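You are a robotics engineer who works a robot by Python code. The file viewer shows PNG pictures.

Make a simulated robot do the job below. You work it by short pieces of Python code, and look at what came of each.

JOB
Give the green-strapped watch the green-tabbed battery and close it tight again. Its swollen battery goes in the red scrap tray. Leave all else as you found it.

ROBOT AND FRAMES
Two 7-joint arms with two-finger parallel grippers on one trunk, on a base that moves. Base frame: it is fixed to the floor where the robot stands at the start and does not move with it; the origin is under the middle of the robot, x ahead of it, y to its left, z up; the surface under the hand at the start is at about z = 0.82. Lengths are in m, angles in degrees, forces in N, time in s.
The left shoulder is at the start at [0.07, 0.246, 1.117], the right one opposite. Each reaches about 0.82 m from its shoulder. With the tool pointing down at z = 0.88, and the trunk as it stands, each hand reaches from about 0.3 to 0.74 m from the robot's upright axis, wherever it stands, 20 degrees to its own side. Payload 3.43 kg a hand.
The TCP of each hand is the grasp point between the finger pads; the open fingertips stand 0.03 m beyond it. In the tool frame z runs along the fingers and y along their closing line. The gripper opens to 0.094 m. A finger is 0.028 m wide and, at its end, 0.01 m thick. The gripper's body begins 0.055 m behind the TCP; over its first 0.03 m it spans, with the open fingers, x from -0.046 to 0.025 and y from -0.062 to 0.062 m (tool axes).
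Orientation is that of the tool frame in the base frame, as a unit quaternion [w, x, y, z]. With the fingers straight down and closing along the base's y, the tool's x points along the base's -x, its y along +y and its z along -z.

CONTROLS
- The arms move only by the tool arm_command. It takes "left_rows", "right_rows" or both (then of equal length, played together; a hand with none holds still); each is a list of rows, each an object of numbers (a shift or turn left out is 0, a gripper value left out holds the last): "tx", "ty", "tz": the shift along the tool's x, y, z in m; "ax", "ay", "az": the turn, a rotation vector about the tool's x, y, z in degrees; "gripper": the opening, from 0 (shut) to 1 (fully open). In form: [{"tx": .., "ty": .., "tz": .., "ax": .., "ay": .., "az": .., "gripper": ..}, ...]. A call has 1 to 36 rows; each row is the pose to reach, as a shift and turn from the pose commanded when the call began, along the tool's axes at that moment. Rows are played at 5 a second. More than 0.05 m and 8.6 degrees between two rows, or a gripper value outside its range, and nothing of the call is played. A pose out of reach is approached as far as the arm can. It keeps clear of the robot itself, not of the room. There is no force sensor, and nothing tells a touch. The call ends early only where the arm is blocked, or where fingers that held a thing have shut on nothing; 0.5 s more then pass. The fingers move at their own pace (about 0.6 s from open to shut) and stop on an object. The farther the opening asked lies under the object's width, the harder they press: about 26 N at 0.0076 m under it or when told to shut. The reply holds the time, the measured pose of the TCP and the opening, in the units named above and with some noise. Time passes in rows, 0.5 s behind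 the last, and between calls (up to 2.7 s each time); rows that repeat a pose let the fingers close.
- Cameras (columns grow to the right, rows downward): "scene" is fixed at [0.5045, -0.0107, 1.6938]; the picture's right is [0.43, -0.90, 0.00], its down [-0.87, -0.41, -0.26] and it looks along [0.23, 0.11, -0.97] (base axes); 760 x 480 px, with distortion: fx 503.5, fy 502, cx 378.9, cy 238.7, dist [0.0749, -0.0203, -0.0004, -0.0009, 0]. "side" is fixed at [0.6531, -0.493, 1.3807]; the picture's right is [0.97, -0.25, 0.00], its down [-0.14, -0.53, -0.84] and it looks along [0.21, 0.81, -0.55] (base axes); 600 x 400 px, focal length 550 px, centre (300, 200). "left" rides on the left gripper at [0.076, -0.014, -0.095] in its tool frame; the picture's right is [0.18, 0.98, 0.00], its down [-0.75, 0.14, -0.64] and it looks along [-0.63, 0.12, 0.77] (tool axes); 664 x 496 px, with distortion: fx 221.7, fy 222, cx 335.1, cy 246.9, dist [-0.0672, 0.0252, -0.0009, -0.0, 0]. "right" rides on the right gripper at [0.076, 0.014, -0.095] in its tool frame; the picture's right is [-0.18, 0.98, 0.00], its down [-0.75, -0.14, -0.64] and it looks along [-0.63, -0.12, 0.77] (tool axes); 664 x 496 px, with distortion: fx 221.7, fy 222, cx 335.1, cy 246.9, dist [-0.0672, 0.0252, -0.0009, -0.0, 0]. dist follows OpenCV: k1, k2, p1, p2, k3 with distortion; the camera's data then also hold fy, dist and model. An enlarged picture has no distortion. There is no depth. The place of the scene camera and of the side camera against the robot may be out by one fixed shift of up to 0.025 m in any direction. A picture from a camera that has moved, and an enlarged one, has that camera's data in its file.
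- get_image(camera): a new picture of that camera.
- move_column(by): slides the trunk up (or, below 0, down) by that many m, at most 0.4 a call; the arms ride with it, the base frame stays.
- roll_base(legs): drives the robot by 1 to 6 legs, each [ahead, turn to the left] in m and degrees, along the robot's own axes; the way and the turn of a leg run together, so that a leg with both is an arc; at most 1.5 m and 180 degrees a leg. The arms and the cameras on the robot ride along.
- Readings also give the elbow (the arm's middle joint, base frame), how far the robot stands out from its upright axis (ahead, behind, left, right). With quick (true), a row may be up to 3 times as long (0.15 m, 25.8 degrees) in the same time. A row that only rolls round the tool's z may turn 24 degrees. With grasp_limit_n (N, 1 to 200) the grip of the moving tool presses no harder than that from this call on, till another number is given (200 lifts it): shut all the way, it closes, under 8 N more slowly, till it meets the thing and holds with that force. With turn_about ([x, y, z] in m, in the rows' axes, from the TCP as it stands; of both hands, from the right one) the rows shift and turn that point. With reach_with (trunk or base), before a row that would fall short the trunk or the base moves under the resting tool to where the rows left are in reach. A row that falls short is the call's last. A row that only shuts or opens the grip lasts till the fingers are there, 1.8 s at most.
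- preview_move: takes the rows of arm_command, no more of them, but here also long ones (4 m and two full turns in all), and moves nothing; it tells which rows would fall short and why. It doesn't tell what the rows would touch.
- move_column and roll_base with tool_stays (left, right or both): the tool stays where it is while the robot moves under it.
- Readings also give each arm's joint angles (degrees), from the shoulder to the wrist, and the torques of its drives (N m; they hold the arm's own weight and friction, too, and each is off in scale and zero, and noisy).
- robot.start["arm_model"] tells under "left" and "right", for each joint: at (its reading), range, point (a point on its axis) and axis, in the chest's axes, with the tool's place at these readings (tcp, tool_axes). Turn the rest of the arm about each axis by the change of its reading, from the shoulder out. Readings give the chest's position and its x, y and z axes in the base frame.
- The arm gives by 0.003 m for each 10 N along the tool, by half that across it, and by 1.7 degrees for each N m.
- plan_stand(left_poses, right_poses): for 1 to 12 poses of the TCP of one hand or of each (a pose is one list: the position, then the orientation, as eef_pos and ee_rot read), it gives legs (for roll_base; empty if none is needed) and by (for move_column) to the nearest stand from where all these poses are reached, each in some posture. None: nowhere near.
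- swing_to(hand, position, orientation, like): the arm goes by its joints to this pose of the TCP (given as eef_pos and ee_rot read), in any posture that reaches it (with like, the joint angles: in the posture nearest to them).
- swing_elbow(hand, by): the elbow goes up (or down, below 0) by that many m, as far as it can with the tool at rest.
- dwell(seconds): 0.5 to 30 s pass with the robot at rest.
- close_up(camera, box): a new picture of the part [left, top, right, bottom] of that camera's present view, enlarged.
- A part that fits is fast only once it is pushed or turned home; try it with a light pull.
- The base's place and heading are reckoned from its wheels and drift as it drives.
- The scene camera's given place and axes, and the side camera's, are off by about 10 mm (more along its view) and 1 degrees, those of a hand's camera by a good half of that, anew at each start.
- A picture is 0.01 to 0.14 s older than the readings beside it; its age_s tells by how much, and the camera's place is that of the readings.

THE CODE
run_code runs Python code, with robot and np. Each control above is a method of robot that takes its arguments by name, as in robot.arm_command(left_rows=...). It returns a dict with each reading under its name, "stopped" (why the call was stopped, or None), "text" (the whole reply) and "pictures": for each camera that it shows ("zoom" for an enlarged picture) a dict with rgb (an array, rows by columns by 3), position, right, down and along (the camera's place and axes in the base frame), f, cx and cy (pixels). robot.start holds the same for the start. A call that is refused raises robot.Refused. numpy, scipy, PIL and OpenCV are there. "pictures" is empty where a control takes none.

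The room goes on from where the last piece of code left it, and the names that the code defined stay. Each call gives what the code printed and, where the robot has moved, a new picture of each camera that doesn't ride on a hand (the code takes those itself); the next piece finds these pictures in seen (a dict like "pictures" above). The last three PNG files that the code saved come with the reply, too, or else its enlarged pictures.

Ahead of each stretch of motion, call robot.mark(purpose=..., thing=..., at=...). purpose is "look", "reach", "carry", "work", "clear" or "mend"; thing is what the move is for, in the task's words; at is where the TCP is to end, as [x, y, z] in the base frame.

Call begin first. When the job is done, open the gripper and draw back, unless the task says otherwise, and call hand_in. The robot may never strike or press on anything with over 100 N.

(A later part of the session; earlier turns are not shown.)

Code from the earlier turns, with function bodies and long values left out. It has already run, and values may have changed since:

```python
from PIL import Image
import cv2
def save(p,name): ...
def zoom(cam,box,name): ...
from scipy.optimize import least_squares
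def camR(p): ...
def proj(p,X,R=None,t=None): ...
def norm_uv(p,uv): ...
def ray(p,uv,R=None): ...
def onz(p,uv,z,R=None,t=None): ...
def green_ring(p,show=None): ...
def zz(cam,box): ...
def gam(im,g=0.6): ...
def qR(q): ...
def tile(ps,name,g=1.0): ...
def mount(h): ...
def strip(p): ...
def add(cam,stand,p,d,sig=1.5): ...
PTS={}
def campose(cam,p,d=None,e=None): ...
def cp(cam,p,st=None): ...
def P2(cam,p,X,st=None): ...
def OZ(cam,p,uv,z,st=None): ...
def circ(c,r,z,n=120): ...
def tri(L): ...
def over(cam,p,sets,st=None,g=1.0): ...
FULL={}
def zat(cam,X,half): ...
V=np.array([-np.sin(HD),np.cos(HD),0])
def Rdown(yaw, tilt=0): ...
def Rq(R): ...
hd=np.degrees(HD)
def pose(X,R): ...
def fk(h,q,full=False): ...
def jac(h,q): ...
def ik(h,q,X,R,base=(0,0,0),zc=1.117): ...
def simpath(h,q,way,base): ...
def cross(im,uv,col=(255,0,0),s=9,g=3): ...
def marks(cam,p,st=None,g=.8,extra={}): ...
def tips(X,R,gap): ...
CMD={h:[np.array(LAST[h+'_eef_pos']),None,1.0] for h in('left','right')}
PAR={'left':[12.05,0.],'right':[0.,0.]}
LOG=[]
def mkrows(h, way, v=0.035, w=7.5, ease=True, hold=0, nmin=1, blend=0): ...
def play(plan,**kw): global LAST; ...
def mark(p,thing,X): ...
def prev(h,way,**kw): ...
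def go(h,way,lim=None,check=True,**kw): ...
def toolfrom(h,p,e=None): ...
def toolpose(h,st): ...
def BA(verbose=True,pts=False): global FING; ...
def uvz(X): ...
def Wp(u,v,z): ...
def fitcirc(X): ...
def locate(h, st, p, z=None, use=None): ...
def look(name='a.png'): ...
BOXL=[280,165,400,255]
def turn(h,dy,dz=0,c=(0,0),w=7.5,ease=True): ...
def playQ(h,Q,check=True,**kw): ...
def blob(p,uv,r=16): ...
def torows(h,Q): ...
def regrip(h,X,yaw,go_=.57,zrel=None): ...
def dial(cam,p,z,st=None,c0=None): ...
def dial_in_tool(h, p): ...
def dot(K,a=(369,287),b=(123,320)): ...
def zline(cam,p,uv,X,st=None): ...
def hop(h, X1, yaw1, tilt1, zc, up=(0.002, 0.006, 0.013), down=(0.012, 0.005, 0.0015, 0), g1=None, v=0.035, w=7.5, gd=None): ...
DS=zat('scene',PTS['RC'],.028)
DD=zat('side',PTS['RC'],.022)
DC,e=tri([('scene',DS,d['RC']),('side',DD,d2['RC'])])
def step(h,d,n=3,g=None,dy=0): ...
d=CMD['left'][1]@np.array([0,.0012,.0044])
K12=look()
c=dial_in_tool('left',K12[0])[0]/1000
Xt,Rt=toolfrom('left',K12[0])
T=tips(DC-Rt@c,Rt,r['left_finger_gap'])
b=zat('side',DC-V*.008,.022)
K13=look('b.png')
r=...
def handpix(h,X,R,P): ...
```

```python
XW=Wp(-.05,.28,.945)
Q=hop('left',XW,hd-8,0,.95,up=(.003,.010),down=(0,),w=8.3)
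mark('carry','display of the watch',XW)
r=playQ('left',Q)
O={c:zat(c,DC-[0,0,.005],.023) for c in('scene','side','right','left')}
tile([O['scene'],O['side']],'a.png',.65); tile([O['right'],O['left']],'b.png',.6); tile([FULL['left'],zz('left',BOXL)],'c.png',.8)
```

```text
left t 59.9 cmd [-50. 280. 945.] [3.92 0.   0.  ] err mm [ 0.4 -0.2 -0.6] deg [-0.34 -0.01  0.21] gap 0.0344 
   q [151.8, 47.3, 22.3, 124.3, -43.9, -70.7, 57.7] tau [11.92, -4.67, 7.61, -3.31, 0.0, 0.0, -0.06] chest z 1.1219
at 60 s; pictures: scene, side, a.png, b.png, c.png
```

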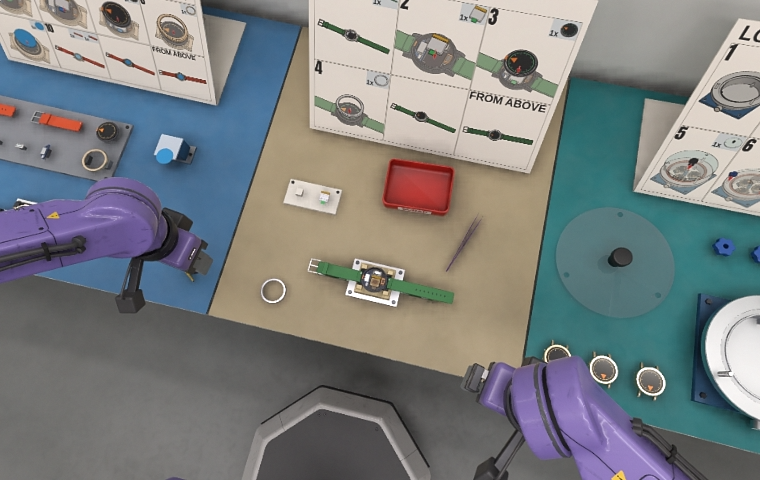

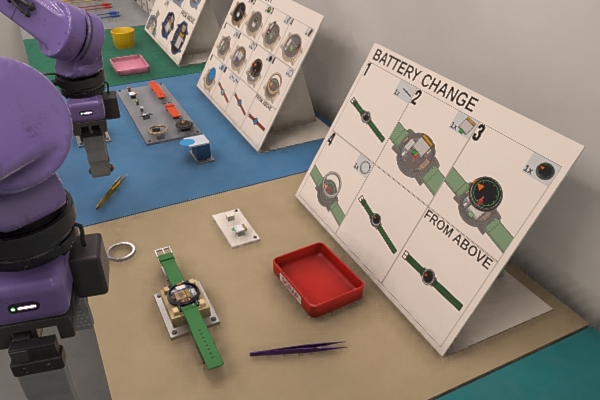

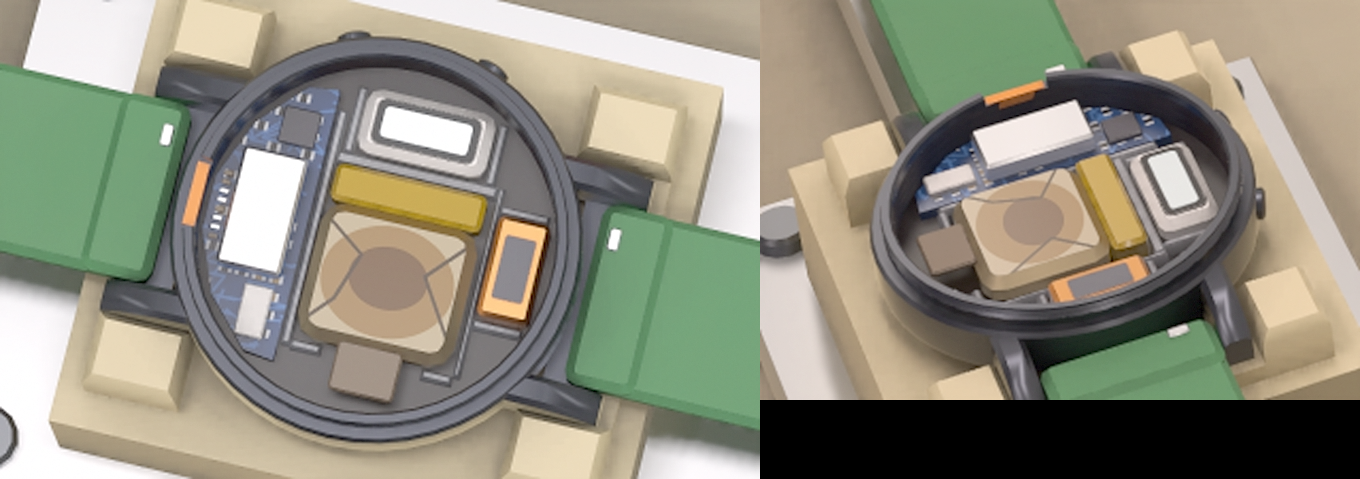

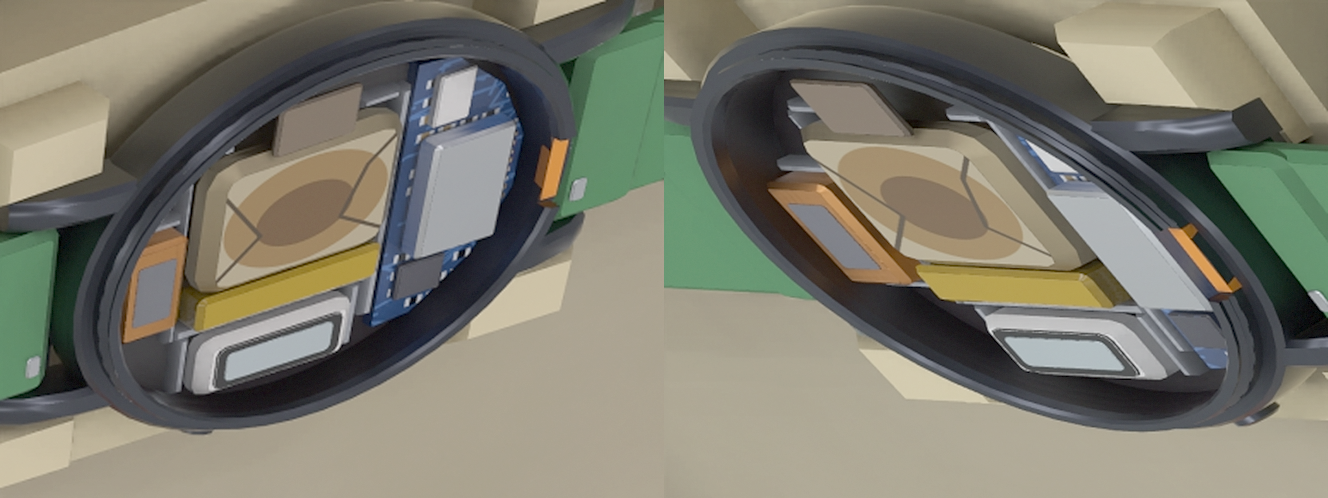

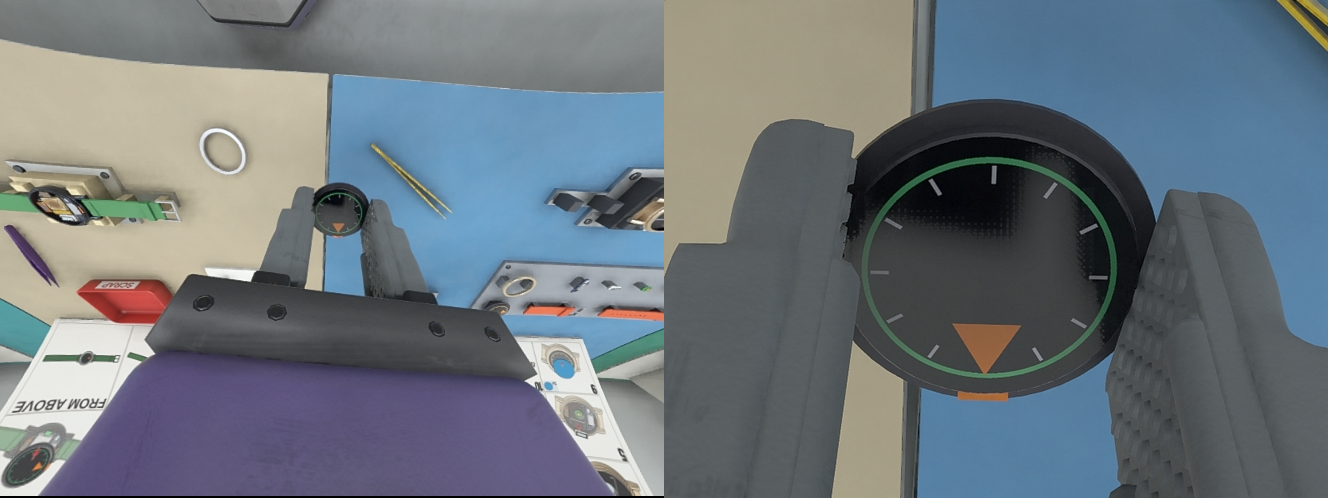

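```python
A1=zz('right',[470,132,570,210]); A2=zat('left',Wp(-.01,0,.84),.042)
def marks(cam,p,st=None,g=.8,extra={},base=True):
    im=np.ascontiguousarray(gam(p['rgb'],g)); R,t=cp(cam,p,st)
    for n,X in {**({k:v for k,v in PTS.items() if k[0]!='k' and k!='RC'} if base else {}),**extra}.items():
        if (X-t)@R[:,2]<0.02: continue
        uv=P2(cam,p,X,st)[0]
        if 0<uv[0]<im.shape[1] and 0<uv[1]<im.shape[0]:
            cross(im,uv); cv2.putText(im,n,(int(uv[0])+8,int(uv[1])-8),0,.4,(255,0,0),1); print(cam,n,uv.round(1),end='; ')
    print(); return {'rgb':im}
tile([marks('right',A1),marks('left',A2)],'a.png')
def big(p,name,g=.65,s=2): Image.fromarray(gam(cv2.resize(p['rgb'],None,fx=s,fy=s,interpolation=cv2.INTER_CUBIC),g)).save(name)
big(O['right'],'b.png'); big(O['left'],'c.png')
```

```text
right FL [488.3 325.1]; right FR [106.8 450.6]; right NL [541.3  87.5]; right NR [111.9 242.4]; right bFL [500.1 365.5]; right bFR [182.7 466.6]; right bNL [554.7 133.7]; right bNR [196.  260.8]; 
left FR [324.3 373.6]; left NL [546.2 134.7]; left NR [ 90.3 109.7]; left bFL [610.2 428.4]; left bFR [283.4 412.5]; left bNL [424.3 174.2]; left bNR [ 41.6 154.3];
at 60 s; pictures: a.png, b.png, c.png
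```

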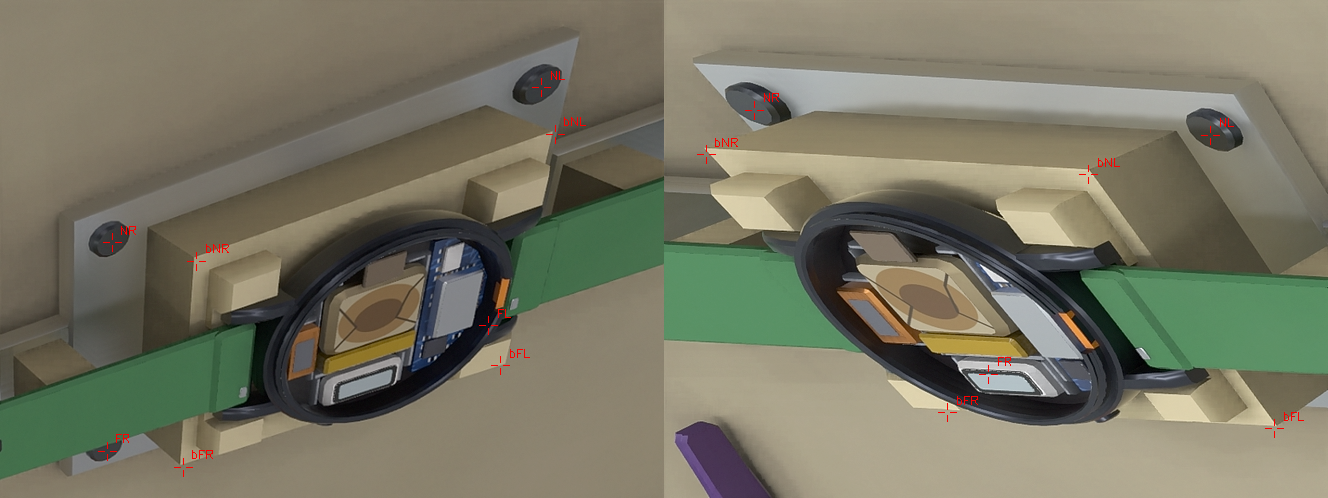

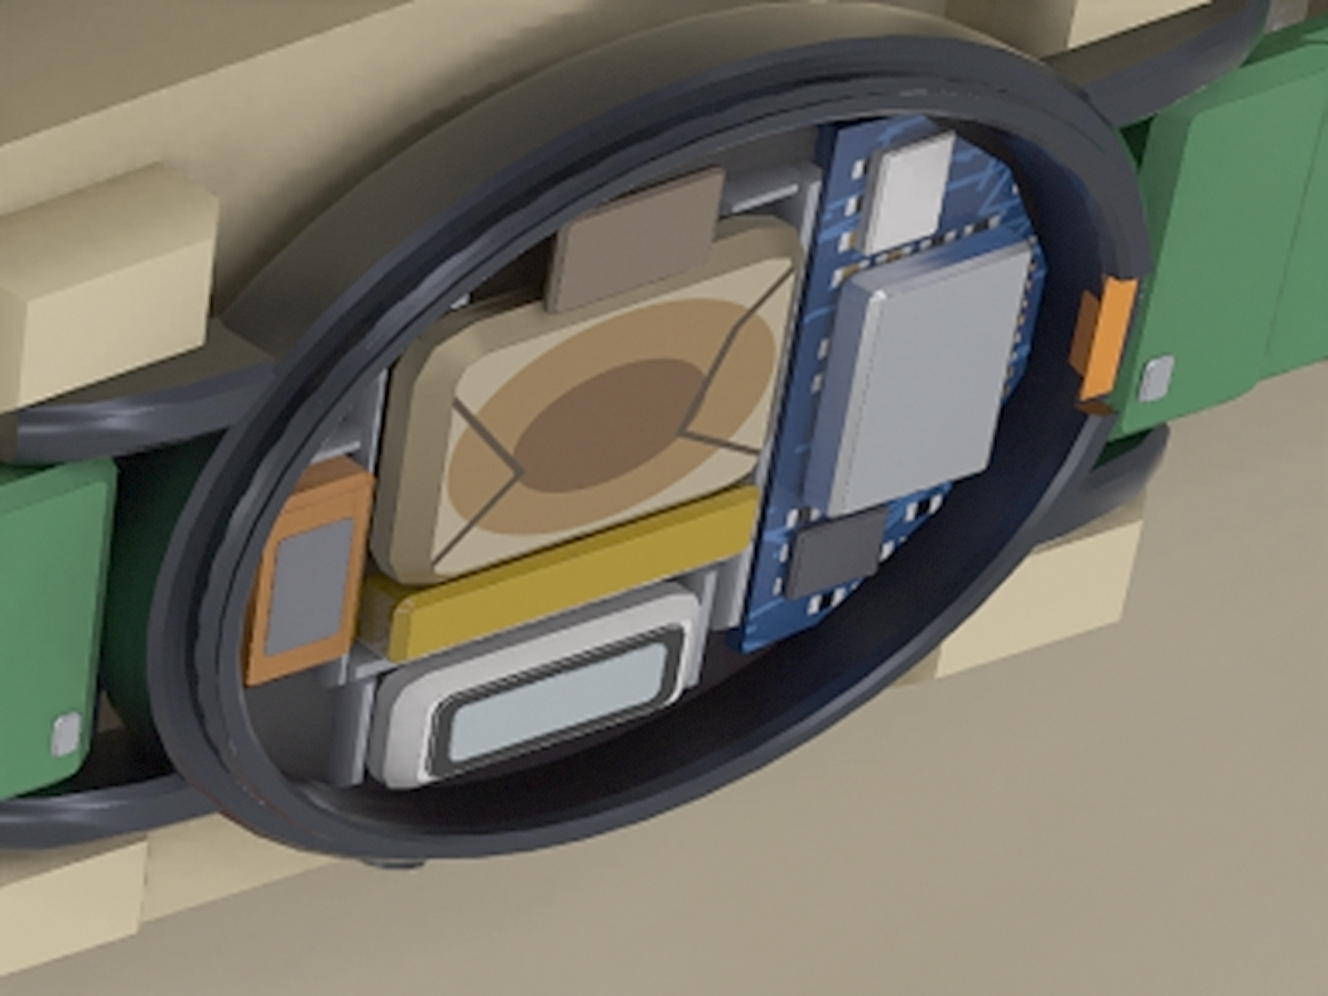

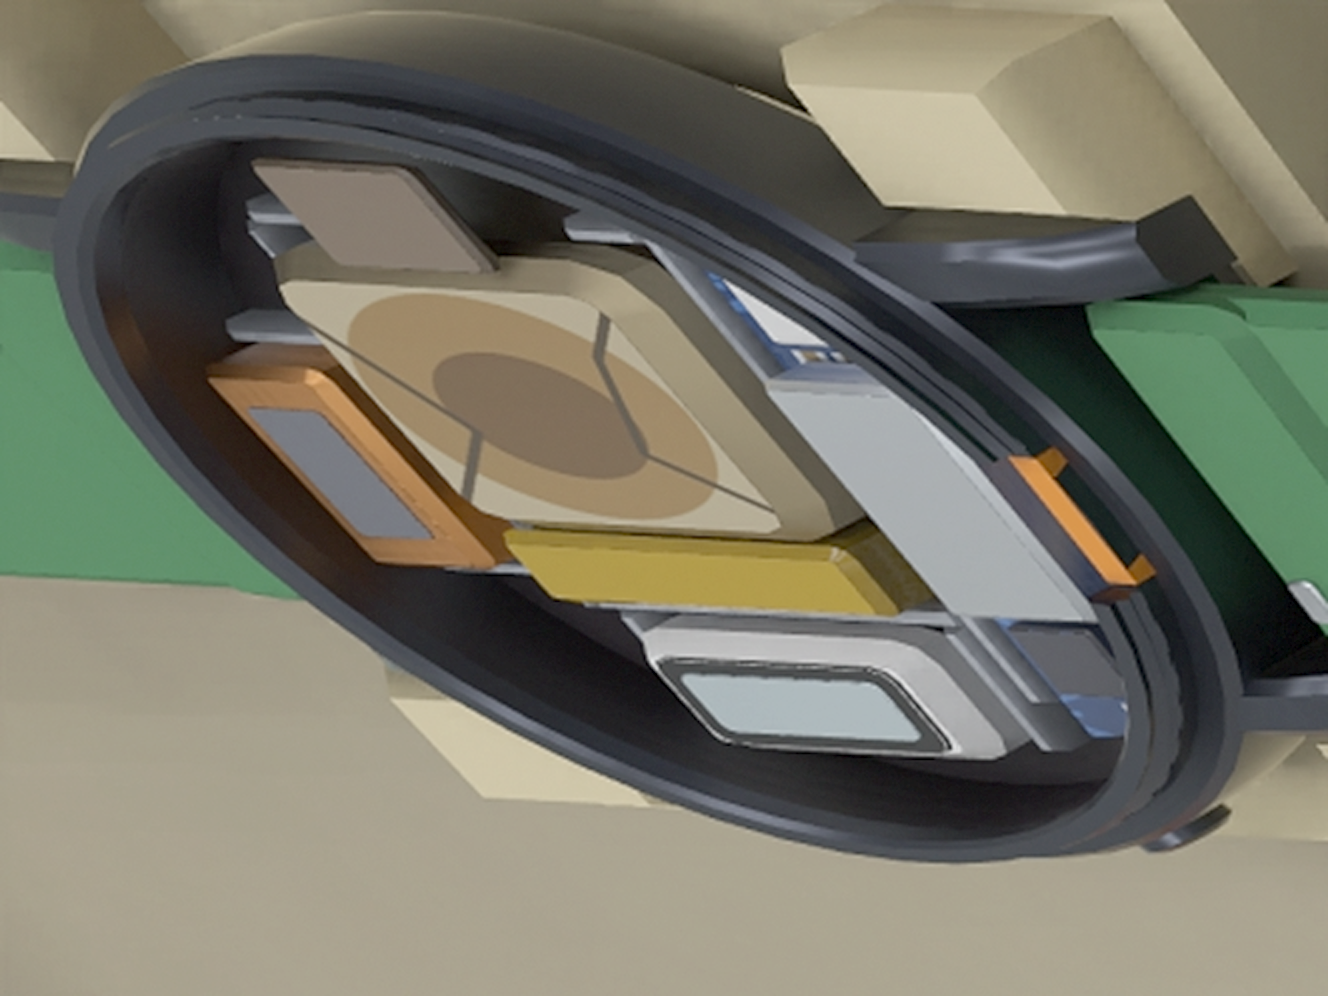

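```python
big(O['scene'],'a.png',.8); big(O['side'],'b.png',.8)
```

```text
at 60 s; pictures: a.png, b.png
```

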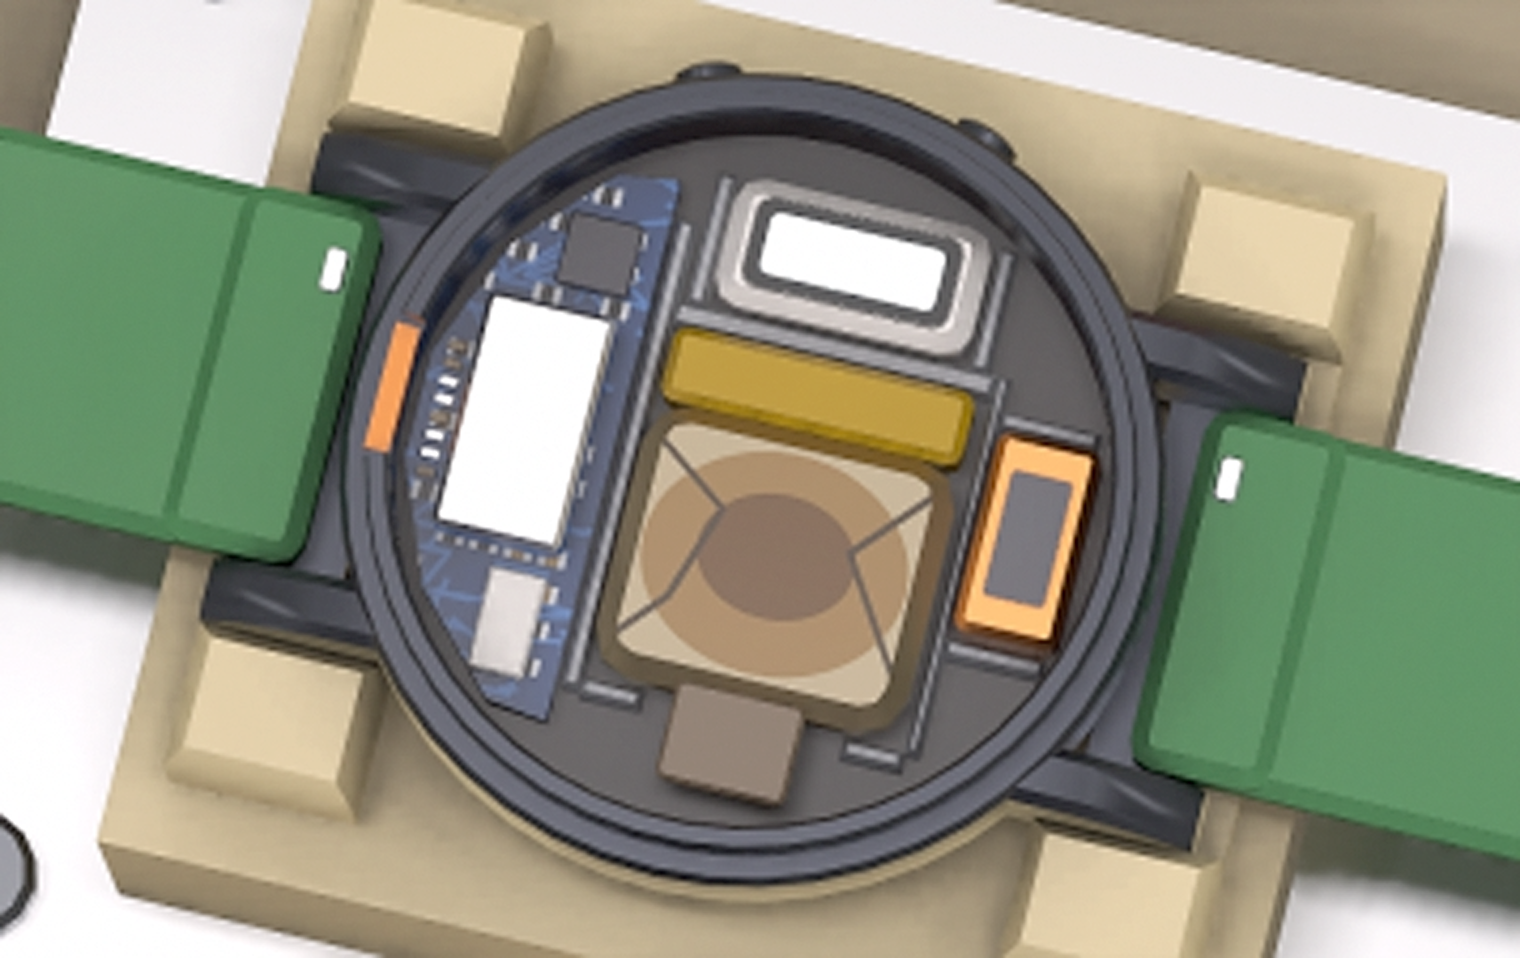

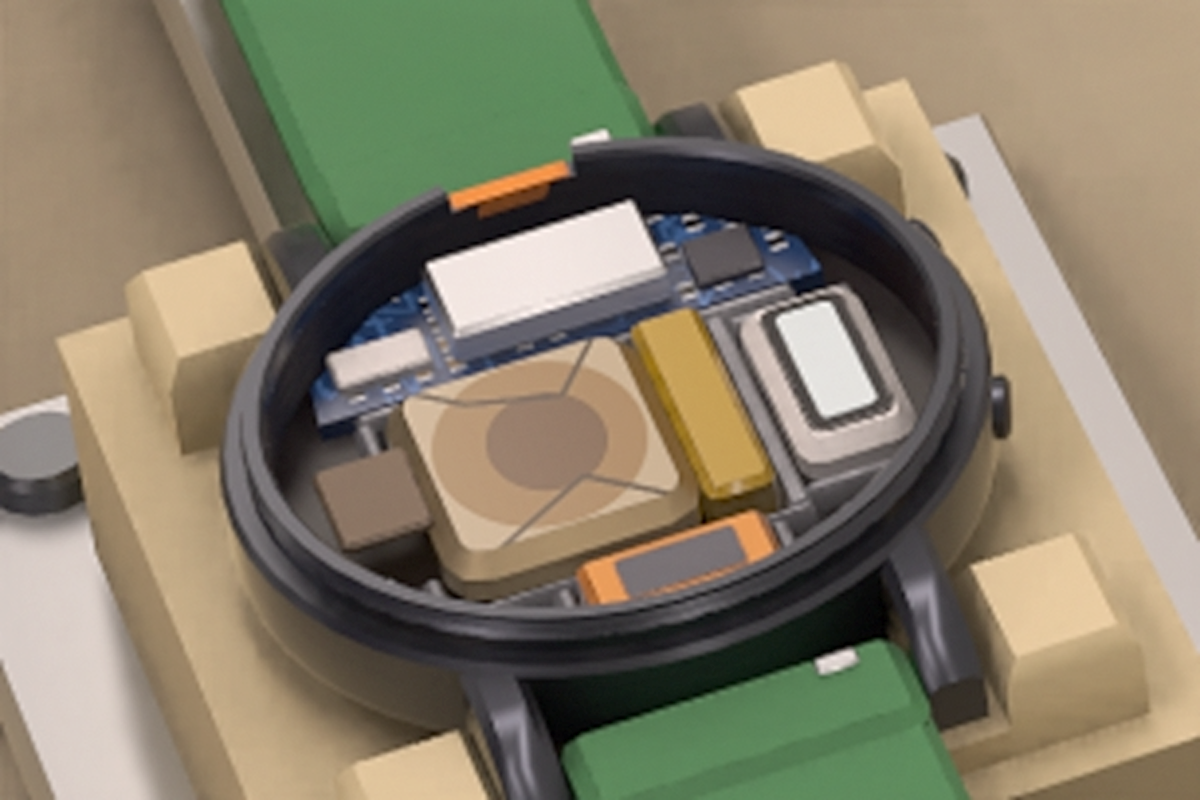

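```python
add('right',10,A1,dict(NR=(109.5,240),NL=(539,86),bNR=(194,257),bNL=(552,132),bFR=(181,464)))
add('left',10,A2,dict(NR=(89,106),NL=(547,131.5),bNR=(42,149),bNL=(425,170),bFL=(611,425)))
F={'cR':[(853,553),(585,476),(519,472),(477,430)],'cL':[(724,510),(562,394),(683,432),(646,455)],
'otNL':[(658,772),(316,476),(724,171),(408,170)],'otNR':[(781,803),(344,547),(560,226),(256,166)],
'shNR':[(555,546),(453,334),(873,293),(773,392)],'shFR':[(610,322),(665,268),(838,516),(956,614)],'shNL':[(438,517),(426,265),(1030,243),(893,396)],'shFL':[(494,296),(631,200),(985,469),(1093,620)],
'mFL':[(1012,469),(728,526),(336,633),(433,539)],'mFR':[(1073,486),(746,560),(264,657),(362,535)],'mNR':[(1043,606),None,(279,541),(247,407)],'mNL':[(982,591),(615,564),(353,517),(320,413)],
'spk':[(853,263),(826,361),(558,703),(801,708)],'ogFL':[(684,336),(692,309),(752,546),(880,610)],'ogNL':[(671,385),(642,324),(757,500),(828,556)],'ogFR':[(968,405),(762,471),(408,654),(555,598)],'ogNR':[(955,455),(712,487),(413,609),(510,543)],
'stub':[(636,698),(373,440),(728,205),(566,230)],'chip':[(507,622),(378,356),(912,192),None],'nN':[(388,452),(452,210),(1107,280),(1008,457)],'nF':[(421,328),(571,176),(1083,398),(1113,586)]}
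for i,(cam,st) in enumerate([('scene',0),('side',0),('right',10),('left',10)]):
    add(cam,st,O[cam],{n:np.array(v[i])/2-.25 for n,v in F.items() if v[i]},1.5)
import time; t0=time.time(); BA(); print(time.time()-t0)
DC,e=tri([('scene',DS,dial('scene',DS,PTS['RC'][2])[0]['RC']),('side',DD,dial('side',DD,PTS['RC'][2])[0]['RC'])]); print('DC',uvz(DC))
for n in F: print(n,uvz(PTS[n])[0])
```

```text
cost 67.28737428535504 374 fing [-0.2   0.71 -0.04]
scene [ 0.65 -1.18  0.27] [-4.2 -9.9  2.1] +- [0.24 0.18 0.11] [2.8 3.6 1.8]
side [ 0.07 -0.01  0.06] [ 8.3 11.2 12.6] +- [0.1  0.11 0.13] [1.7 1.5 1.9]
left [ 0.07 -0.05 -0.35] [-2.2  1.6  1. ] +- [0.15 0.13 0.1 ] [0.4 0.5 0.5]
right [-0.38 -0.54  0.64] [ 3.2 -3.   9.9] +- [0.15 0.13 0.1 ] [0.4 0.5 0.6]
('left', 0) [-0.03  0.03  0.11] [ 0.11 -0.15 -0.48]
('left', 1) [ 0.04 -0.    0.  ] [0.01 0.53 0.18]
('left', 2) [-0.04 -0.02  0.01] [-0.88 -0.81 -0.19]
('left', 10) [-0.   -0.02  0.01] [ 0.28 -0.11  0.19]
('right', 0) [-0.03  0.01 -0.07] [-0.99 -1.76 -0.27]
('right', 1) [ 0.01 -0.02  0.02] [0.14 0.04 0.33]
('right', 2) [ 0.03 -0.02 -0.01] [ 0.32  0.26 -0.12]
('right', 10) [ 0.01 -0.   -0.02] [0.08 0.15 0.37]
RC [  0.41  -1.39 855.54] [0.6 0.5 0.8]
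[('side', 0, 'stub', [0.9, 8.4]), ('right', 2, 'T++L2', [-9.5, -0.2]), ('left', 10, 'ogNL', [0.7, 3.1])]
1.1871051788330078
DC [[ -0.12  -0.61 855.52]]
cR [ -2.98  -6.74 850.32]
cL [ -2.18   0.53 850.38]
otNL [-16.71   0.58 850.11]
otNR [-16.7   -6.24 850.1 ]
shNR [ -6.06   8.78 849.83]
shFR [  6.37   8.72 850.11]
shNL [ -6.22  15.03 850.35]
shFL [  6.38  15.2  850.08]
mFL [  3.43 -14.07 850.03]
mFR [  3.4  -17.39 850.06]
mNR [ -3.45 -17.34 850.  ]
mNL [ -3.38 -14.01 849.99]
spk [ 12.46  -3.14 850.12]
ogFL [  6.55   4.84 850.  ]
ogNL [  3.62   4.68 850.15]
ogFR [  6.4  -10.61 850.05]
ogNR [  3.53 -10.62 849.98]
stub [-12.88   2.75 848.12]
chip [-10.47  10.43 848.63]
nN [ -3.29  18.51 850.71]
nF [  3.68  18.57 850.66]
at 60 s; pictures: none, as the robot has not moved
```

```python
TWm=Wp(.104,-.138,.823)
TW={'scene':zat('scene',TWm,.062),'side':zat('side',TWm,.045)}
big(TW['scene'],'a.png',.8); big(TW['side'],'b.png',.6)
CC=DC.copy(); sets=[circ(CC,.0192,.8526),circ(CC,.0205,.8526)]
tile([over('right',O['right'],sets,10,.5),over('left',O['left'],sets,10,.5),over('side',O['side'],sets,0,.6)],'c.png')
```

```text
at 60 s; pictures: a.png, b.png, c.png
```

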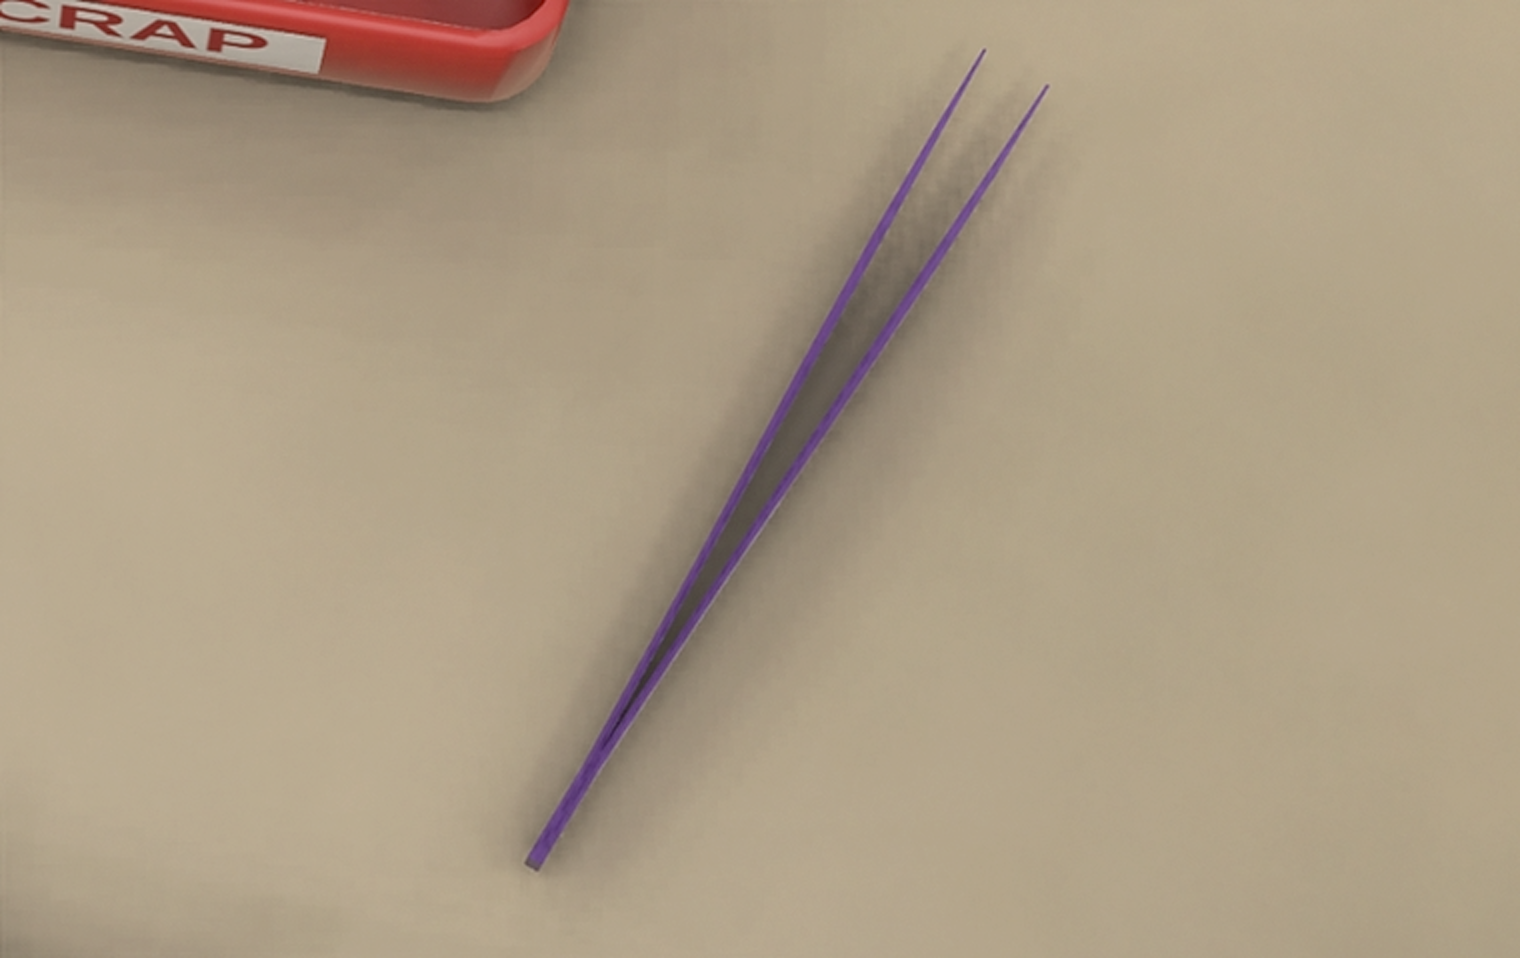

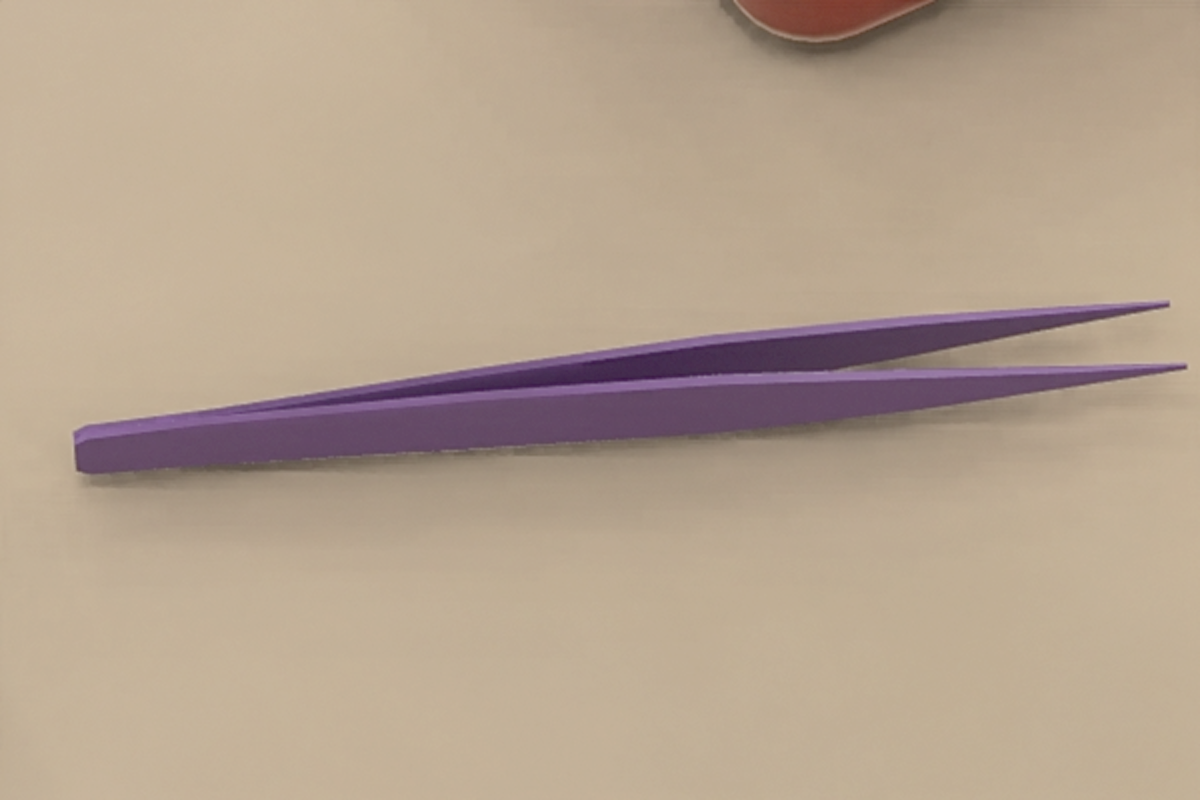

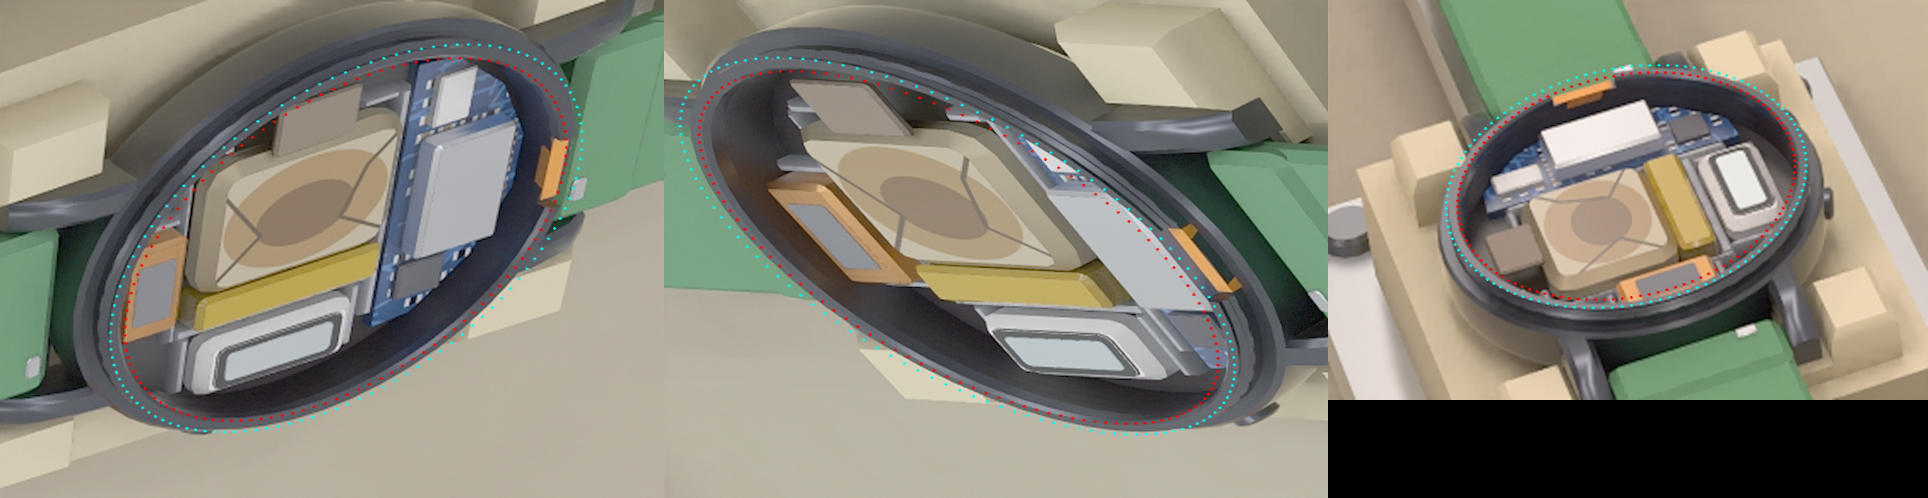

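```python
h2=lambda a:np.array(a,float)/2-.25
Lp=h2([(95,260),(130,180),(240,140),(400,160),(560,205),(800,318),(1125,690),(1095,800),(950,843),(750,805),(500,700),(250,520),(140,390)])
Rp=h2([(243,690),(290,490),(400,345),(600,195),(800,125),(950,110),(1080,190),(1080,460),(950,625),(750,760),(550,825),(400,825),(290,775)])
f=lambda x:np.linalg.norm(np.vstack([OZ('left',O['left'],Lp,x[2],10),OZ('right',O['right'],Rp,x[2],10)])[:,:2]-x[:2],axis=1)-x[3]
s=least_squares(f,np.r_[DC[:2],.852,.019],x_scale=.001); RIM=s.x; print(uvz(s.x[:3]),s.x[3],np.std(s.fun))
tA,e1=tri([('scene',TW['scene'],h2((984,50))),('side',TW['side'],h2((1169,304)))]); tB,e2=tri([('scene',TW['scene'],h2((1048,86))),('side',TW['side'],h2((1186,367)))])
tE,e3=tri([('scene',TW['scene'],h2((532,865))),('side',TW['side'],h2((76,451)))]); print(uvz(np.array([tA,tB,tE])),e1,e2,e3)
tM=(tA+tB)/2; tD=tM-tE; print(np.linalg.norm(tD),np.linalg.norm(tA-tB)); tD[2]=0; tD/=np.linalg.norm(tD); tN=np.array([-tD[1],tD[0],0]); tyaw=np.degrees(np.arctan2(tD[1],tD[0])); print(tyaw-hd)
def rect(cam,p,O_,ex,ey,xr,yr,ppm,st=None):
    xs=np.arange(*xr,1/ppm); ys=np.arange(*yr,1/ppm)[::-1]; X,Y=np.meshgrid(xs,ys)
    P=O_+np.outer(X.ravel(),ex)/1000+np.outer(Y.ravel(),ey)/1000; uv=P2(cam,p,P,st).astype(np.float32)
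    return cv2.remap(p['rgb'],uv[:,0].reshape(X.shape),uv[:,1].reshape(X.shape),cv2.INTER_CUBIC)
ims=[]
for s0 in(0,40,80):
    p=zat('scene',tE+tD*(s0+20)/1000,.024); im=np.ascontiguousarray(gam(rect('scene',p,np.r_[tE[:2],.8265 if s0<80 else .824],tD,tN,(s0-2,s0+42),(-6,6),28),.7))
    for k in range(0,41,5): cv2.putText(im,'|%d'%(s0+k),(int((k+2)*28)-2,12),0,.45,(255,0,0))
    ims.append(im)
Image.fromarray(np.vstack(ims)).save('a.png')
db=tB-tE; db[2]=0; db/=np.linalg.norm(db)
im=np.ascontiguousarray(gam(rect('side',TW['side'],np.r_[tE[:2],.818]-tN*.0007,db,[0,0,1],(-2,122),(-3,14),11),.6))
for k in range(0,121,10): cv2.putText(im,'|%d'%k,(int((k+2)*11)-2,12),0,.45,(255,0,0))
Image.fromarray(im).save('b.png')
```

```text
[[  0.08  -0.36 851.82]] 0.019260719841601402 0.00030125119890518333
[[ 167.97 -154.62  823.3 ]
 [ 164.9  -163.63  823.39]
 [  47.95 -118.53  823.12]] [np.float64(0.02), np.float64(0.02)] [np.float64(0.01), np.float64(0.01)] [np.float64(0.2), np.float64(0.2)]
0.12525049009364958 0.009511492215212646
-18.913459455844183
at 60 s; pictures: a.png, b.png
```

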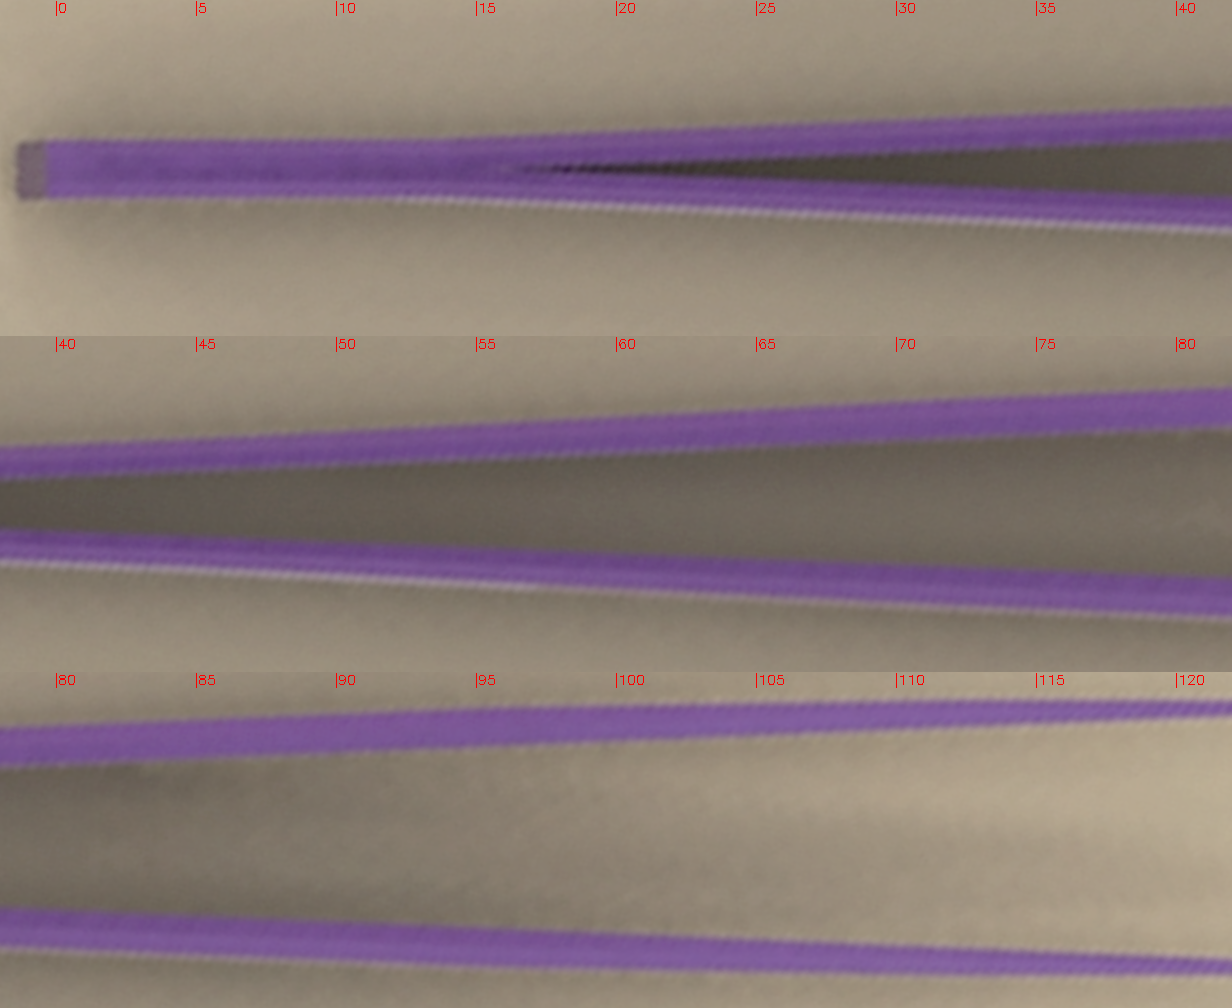

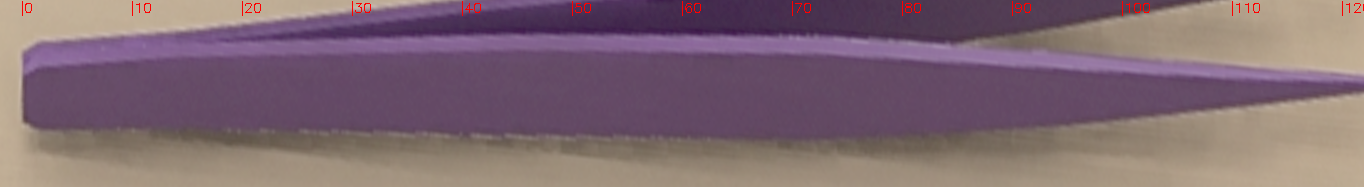

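```python
TY=tyaw-180; TT=42.
RT=Rdown(TY,TT); Cg=np.r_[(tE+tD*.050)[:2],.8197]; XT=Cg-RT@[-.0138,0,.03]
print(uvz(XT))
mark('reach','tweezers',XT)
r=go('right',[(XT+[0,0,.05],TY+4,TT-1,.25),(XT+[0,0,.014],TY,TT,.25)],w=8.2,v=.02,blend=.7)
R1=zat('right',tE+tD*.085,.05); R2=zat('side',Cg+[0,0,.015],.025); R3=zz('right',[285,170,385,245])
Xt,Rt=toolfrom('right',R1); T=tips(Xt,Rt,r['right_finger_gap']); ex=dict(T,tA=tA,tB=tB,tE=tE,Cg=Cg)
tile([marks('right',R1,extra=ex),FULL['right']],'a.png'); tile([marks('side',R2,0,extra=ex),marks('right',R3,g=.6,extra=ex)],'b.png')
```

```text
[[  85.96 -131.55  851.23]]
right t 65.8 cmd [  85.96 -131.55  865.23] [-186.99   42.      0.25] err mm [0.1 1.  3.4] deg [ 0.49 -0.2  -0.07] gap 0.0234 
   q [111.1, 30.2, 48.1, 112.5, 27.8, 78.1, 94.8] tau [14.41, -0.11, 6.39, -2.86, -0.47, 0.27, 0.01] chest z 1.1212
right T++ [386.2 270.6]; right T+- [240.  297.7]; right T-+ [410.1 404.5]; right T-- [280.9 425.4]; right tA [282.   70.9]; right tB [326.2  60.4]; right Cg [359.7 422.2]; 
side T++ [475.1 143.7]; side T-+ [311.  263.9]; side T-- [288.3 113.9]; side Cg [299.2 282.8]; 
right T++ [418.3 146.7]; right T+- [139.8 198.4]; right T-+ [463.7 401.8]; right T-- [217.7 441.7]; right Cg [367.8 435.5];
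at 66 s; pictures: scene, side, a.png, b.png
```

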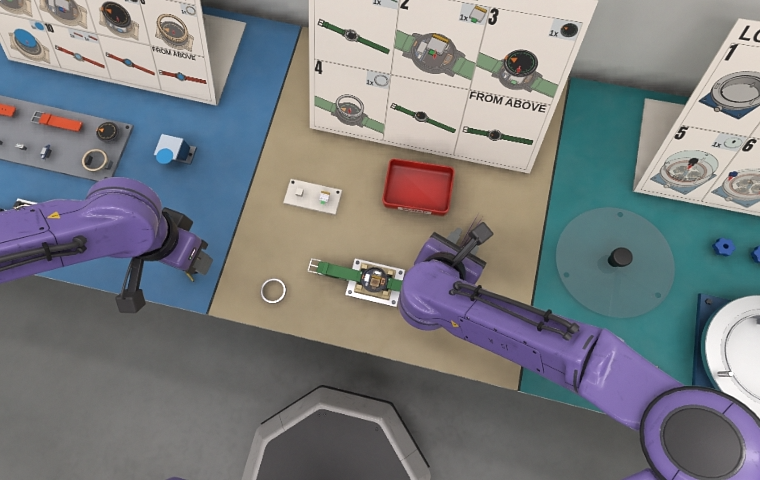

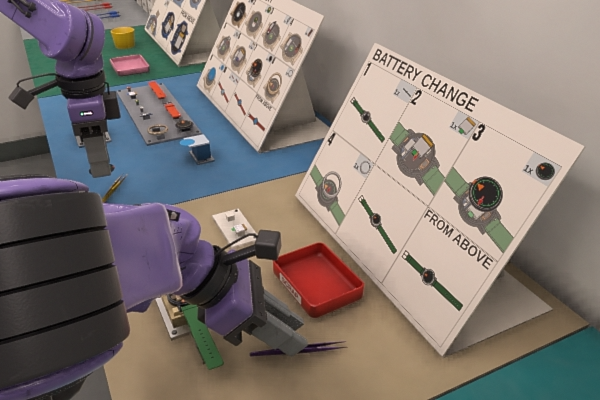

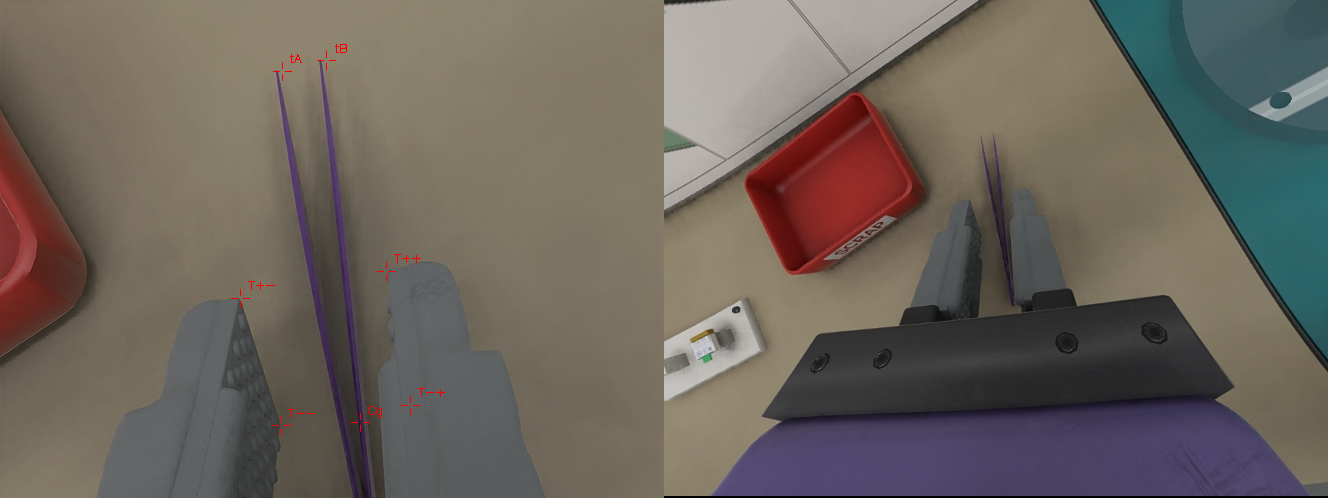

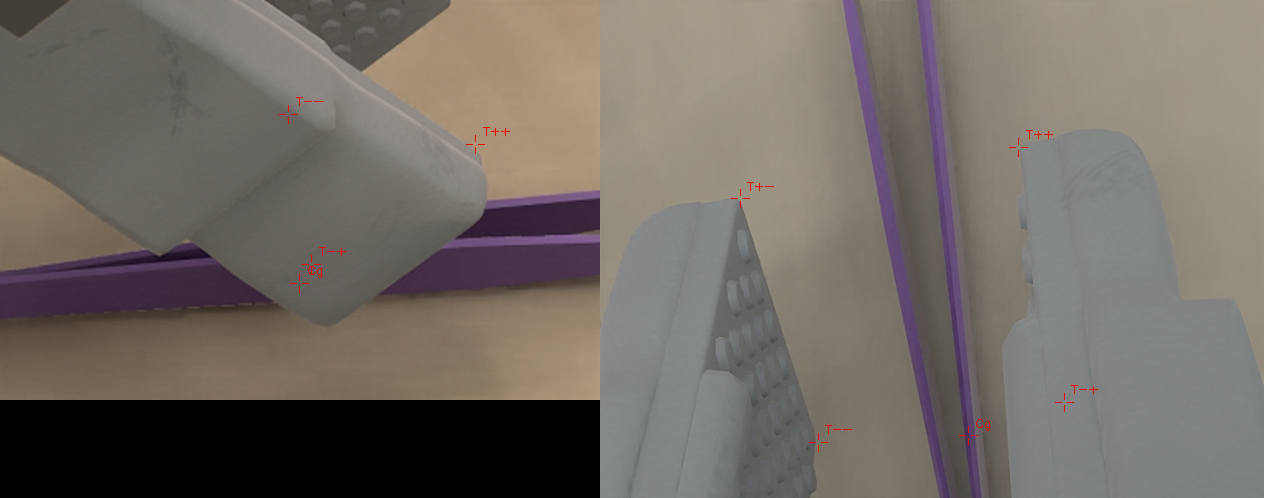

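```python
R4=zz('right',[0,290,110,390]); R5=zat('side',Cg+[0,0,.025]+tN*.012+tD*.01,.022); R6=zat('left',Cg+[0,0,.02],.04)
tile([marks('right',R4),marks('side',R5,0,extra=ex)],'a.png'); tile([marks('left',R6,10,.6,ex)],'b.png')
```

```text
right pFL [ 12.2 351.1]; right pFR [ 56.2 324.5]; right pNL [ 35.2 412.8]; right pNR [ 79.7 388.5]; right sL [ 20.5 296. ]; right sR [355.2 100. ]; right tabL [224.5 355.7]; right tabR [255.2 338.3]; 
side T++ [431.5 290. ]; side T+- [399.7 120.6]; side T-- [218.  255.9]; 
left T++ [ 10.6 372.9]; left T+- [199.3 411.7]; left T-+ [ 77.8 213.5]; left T-- [263.8 255.1]; left tA [455.5 444.9]; left tB [396.5 433.6]; left Cg [270.8 167.5];
at 66 s; pictures: a.png, b.png
```

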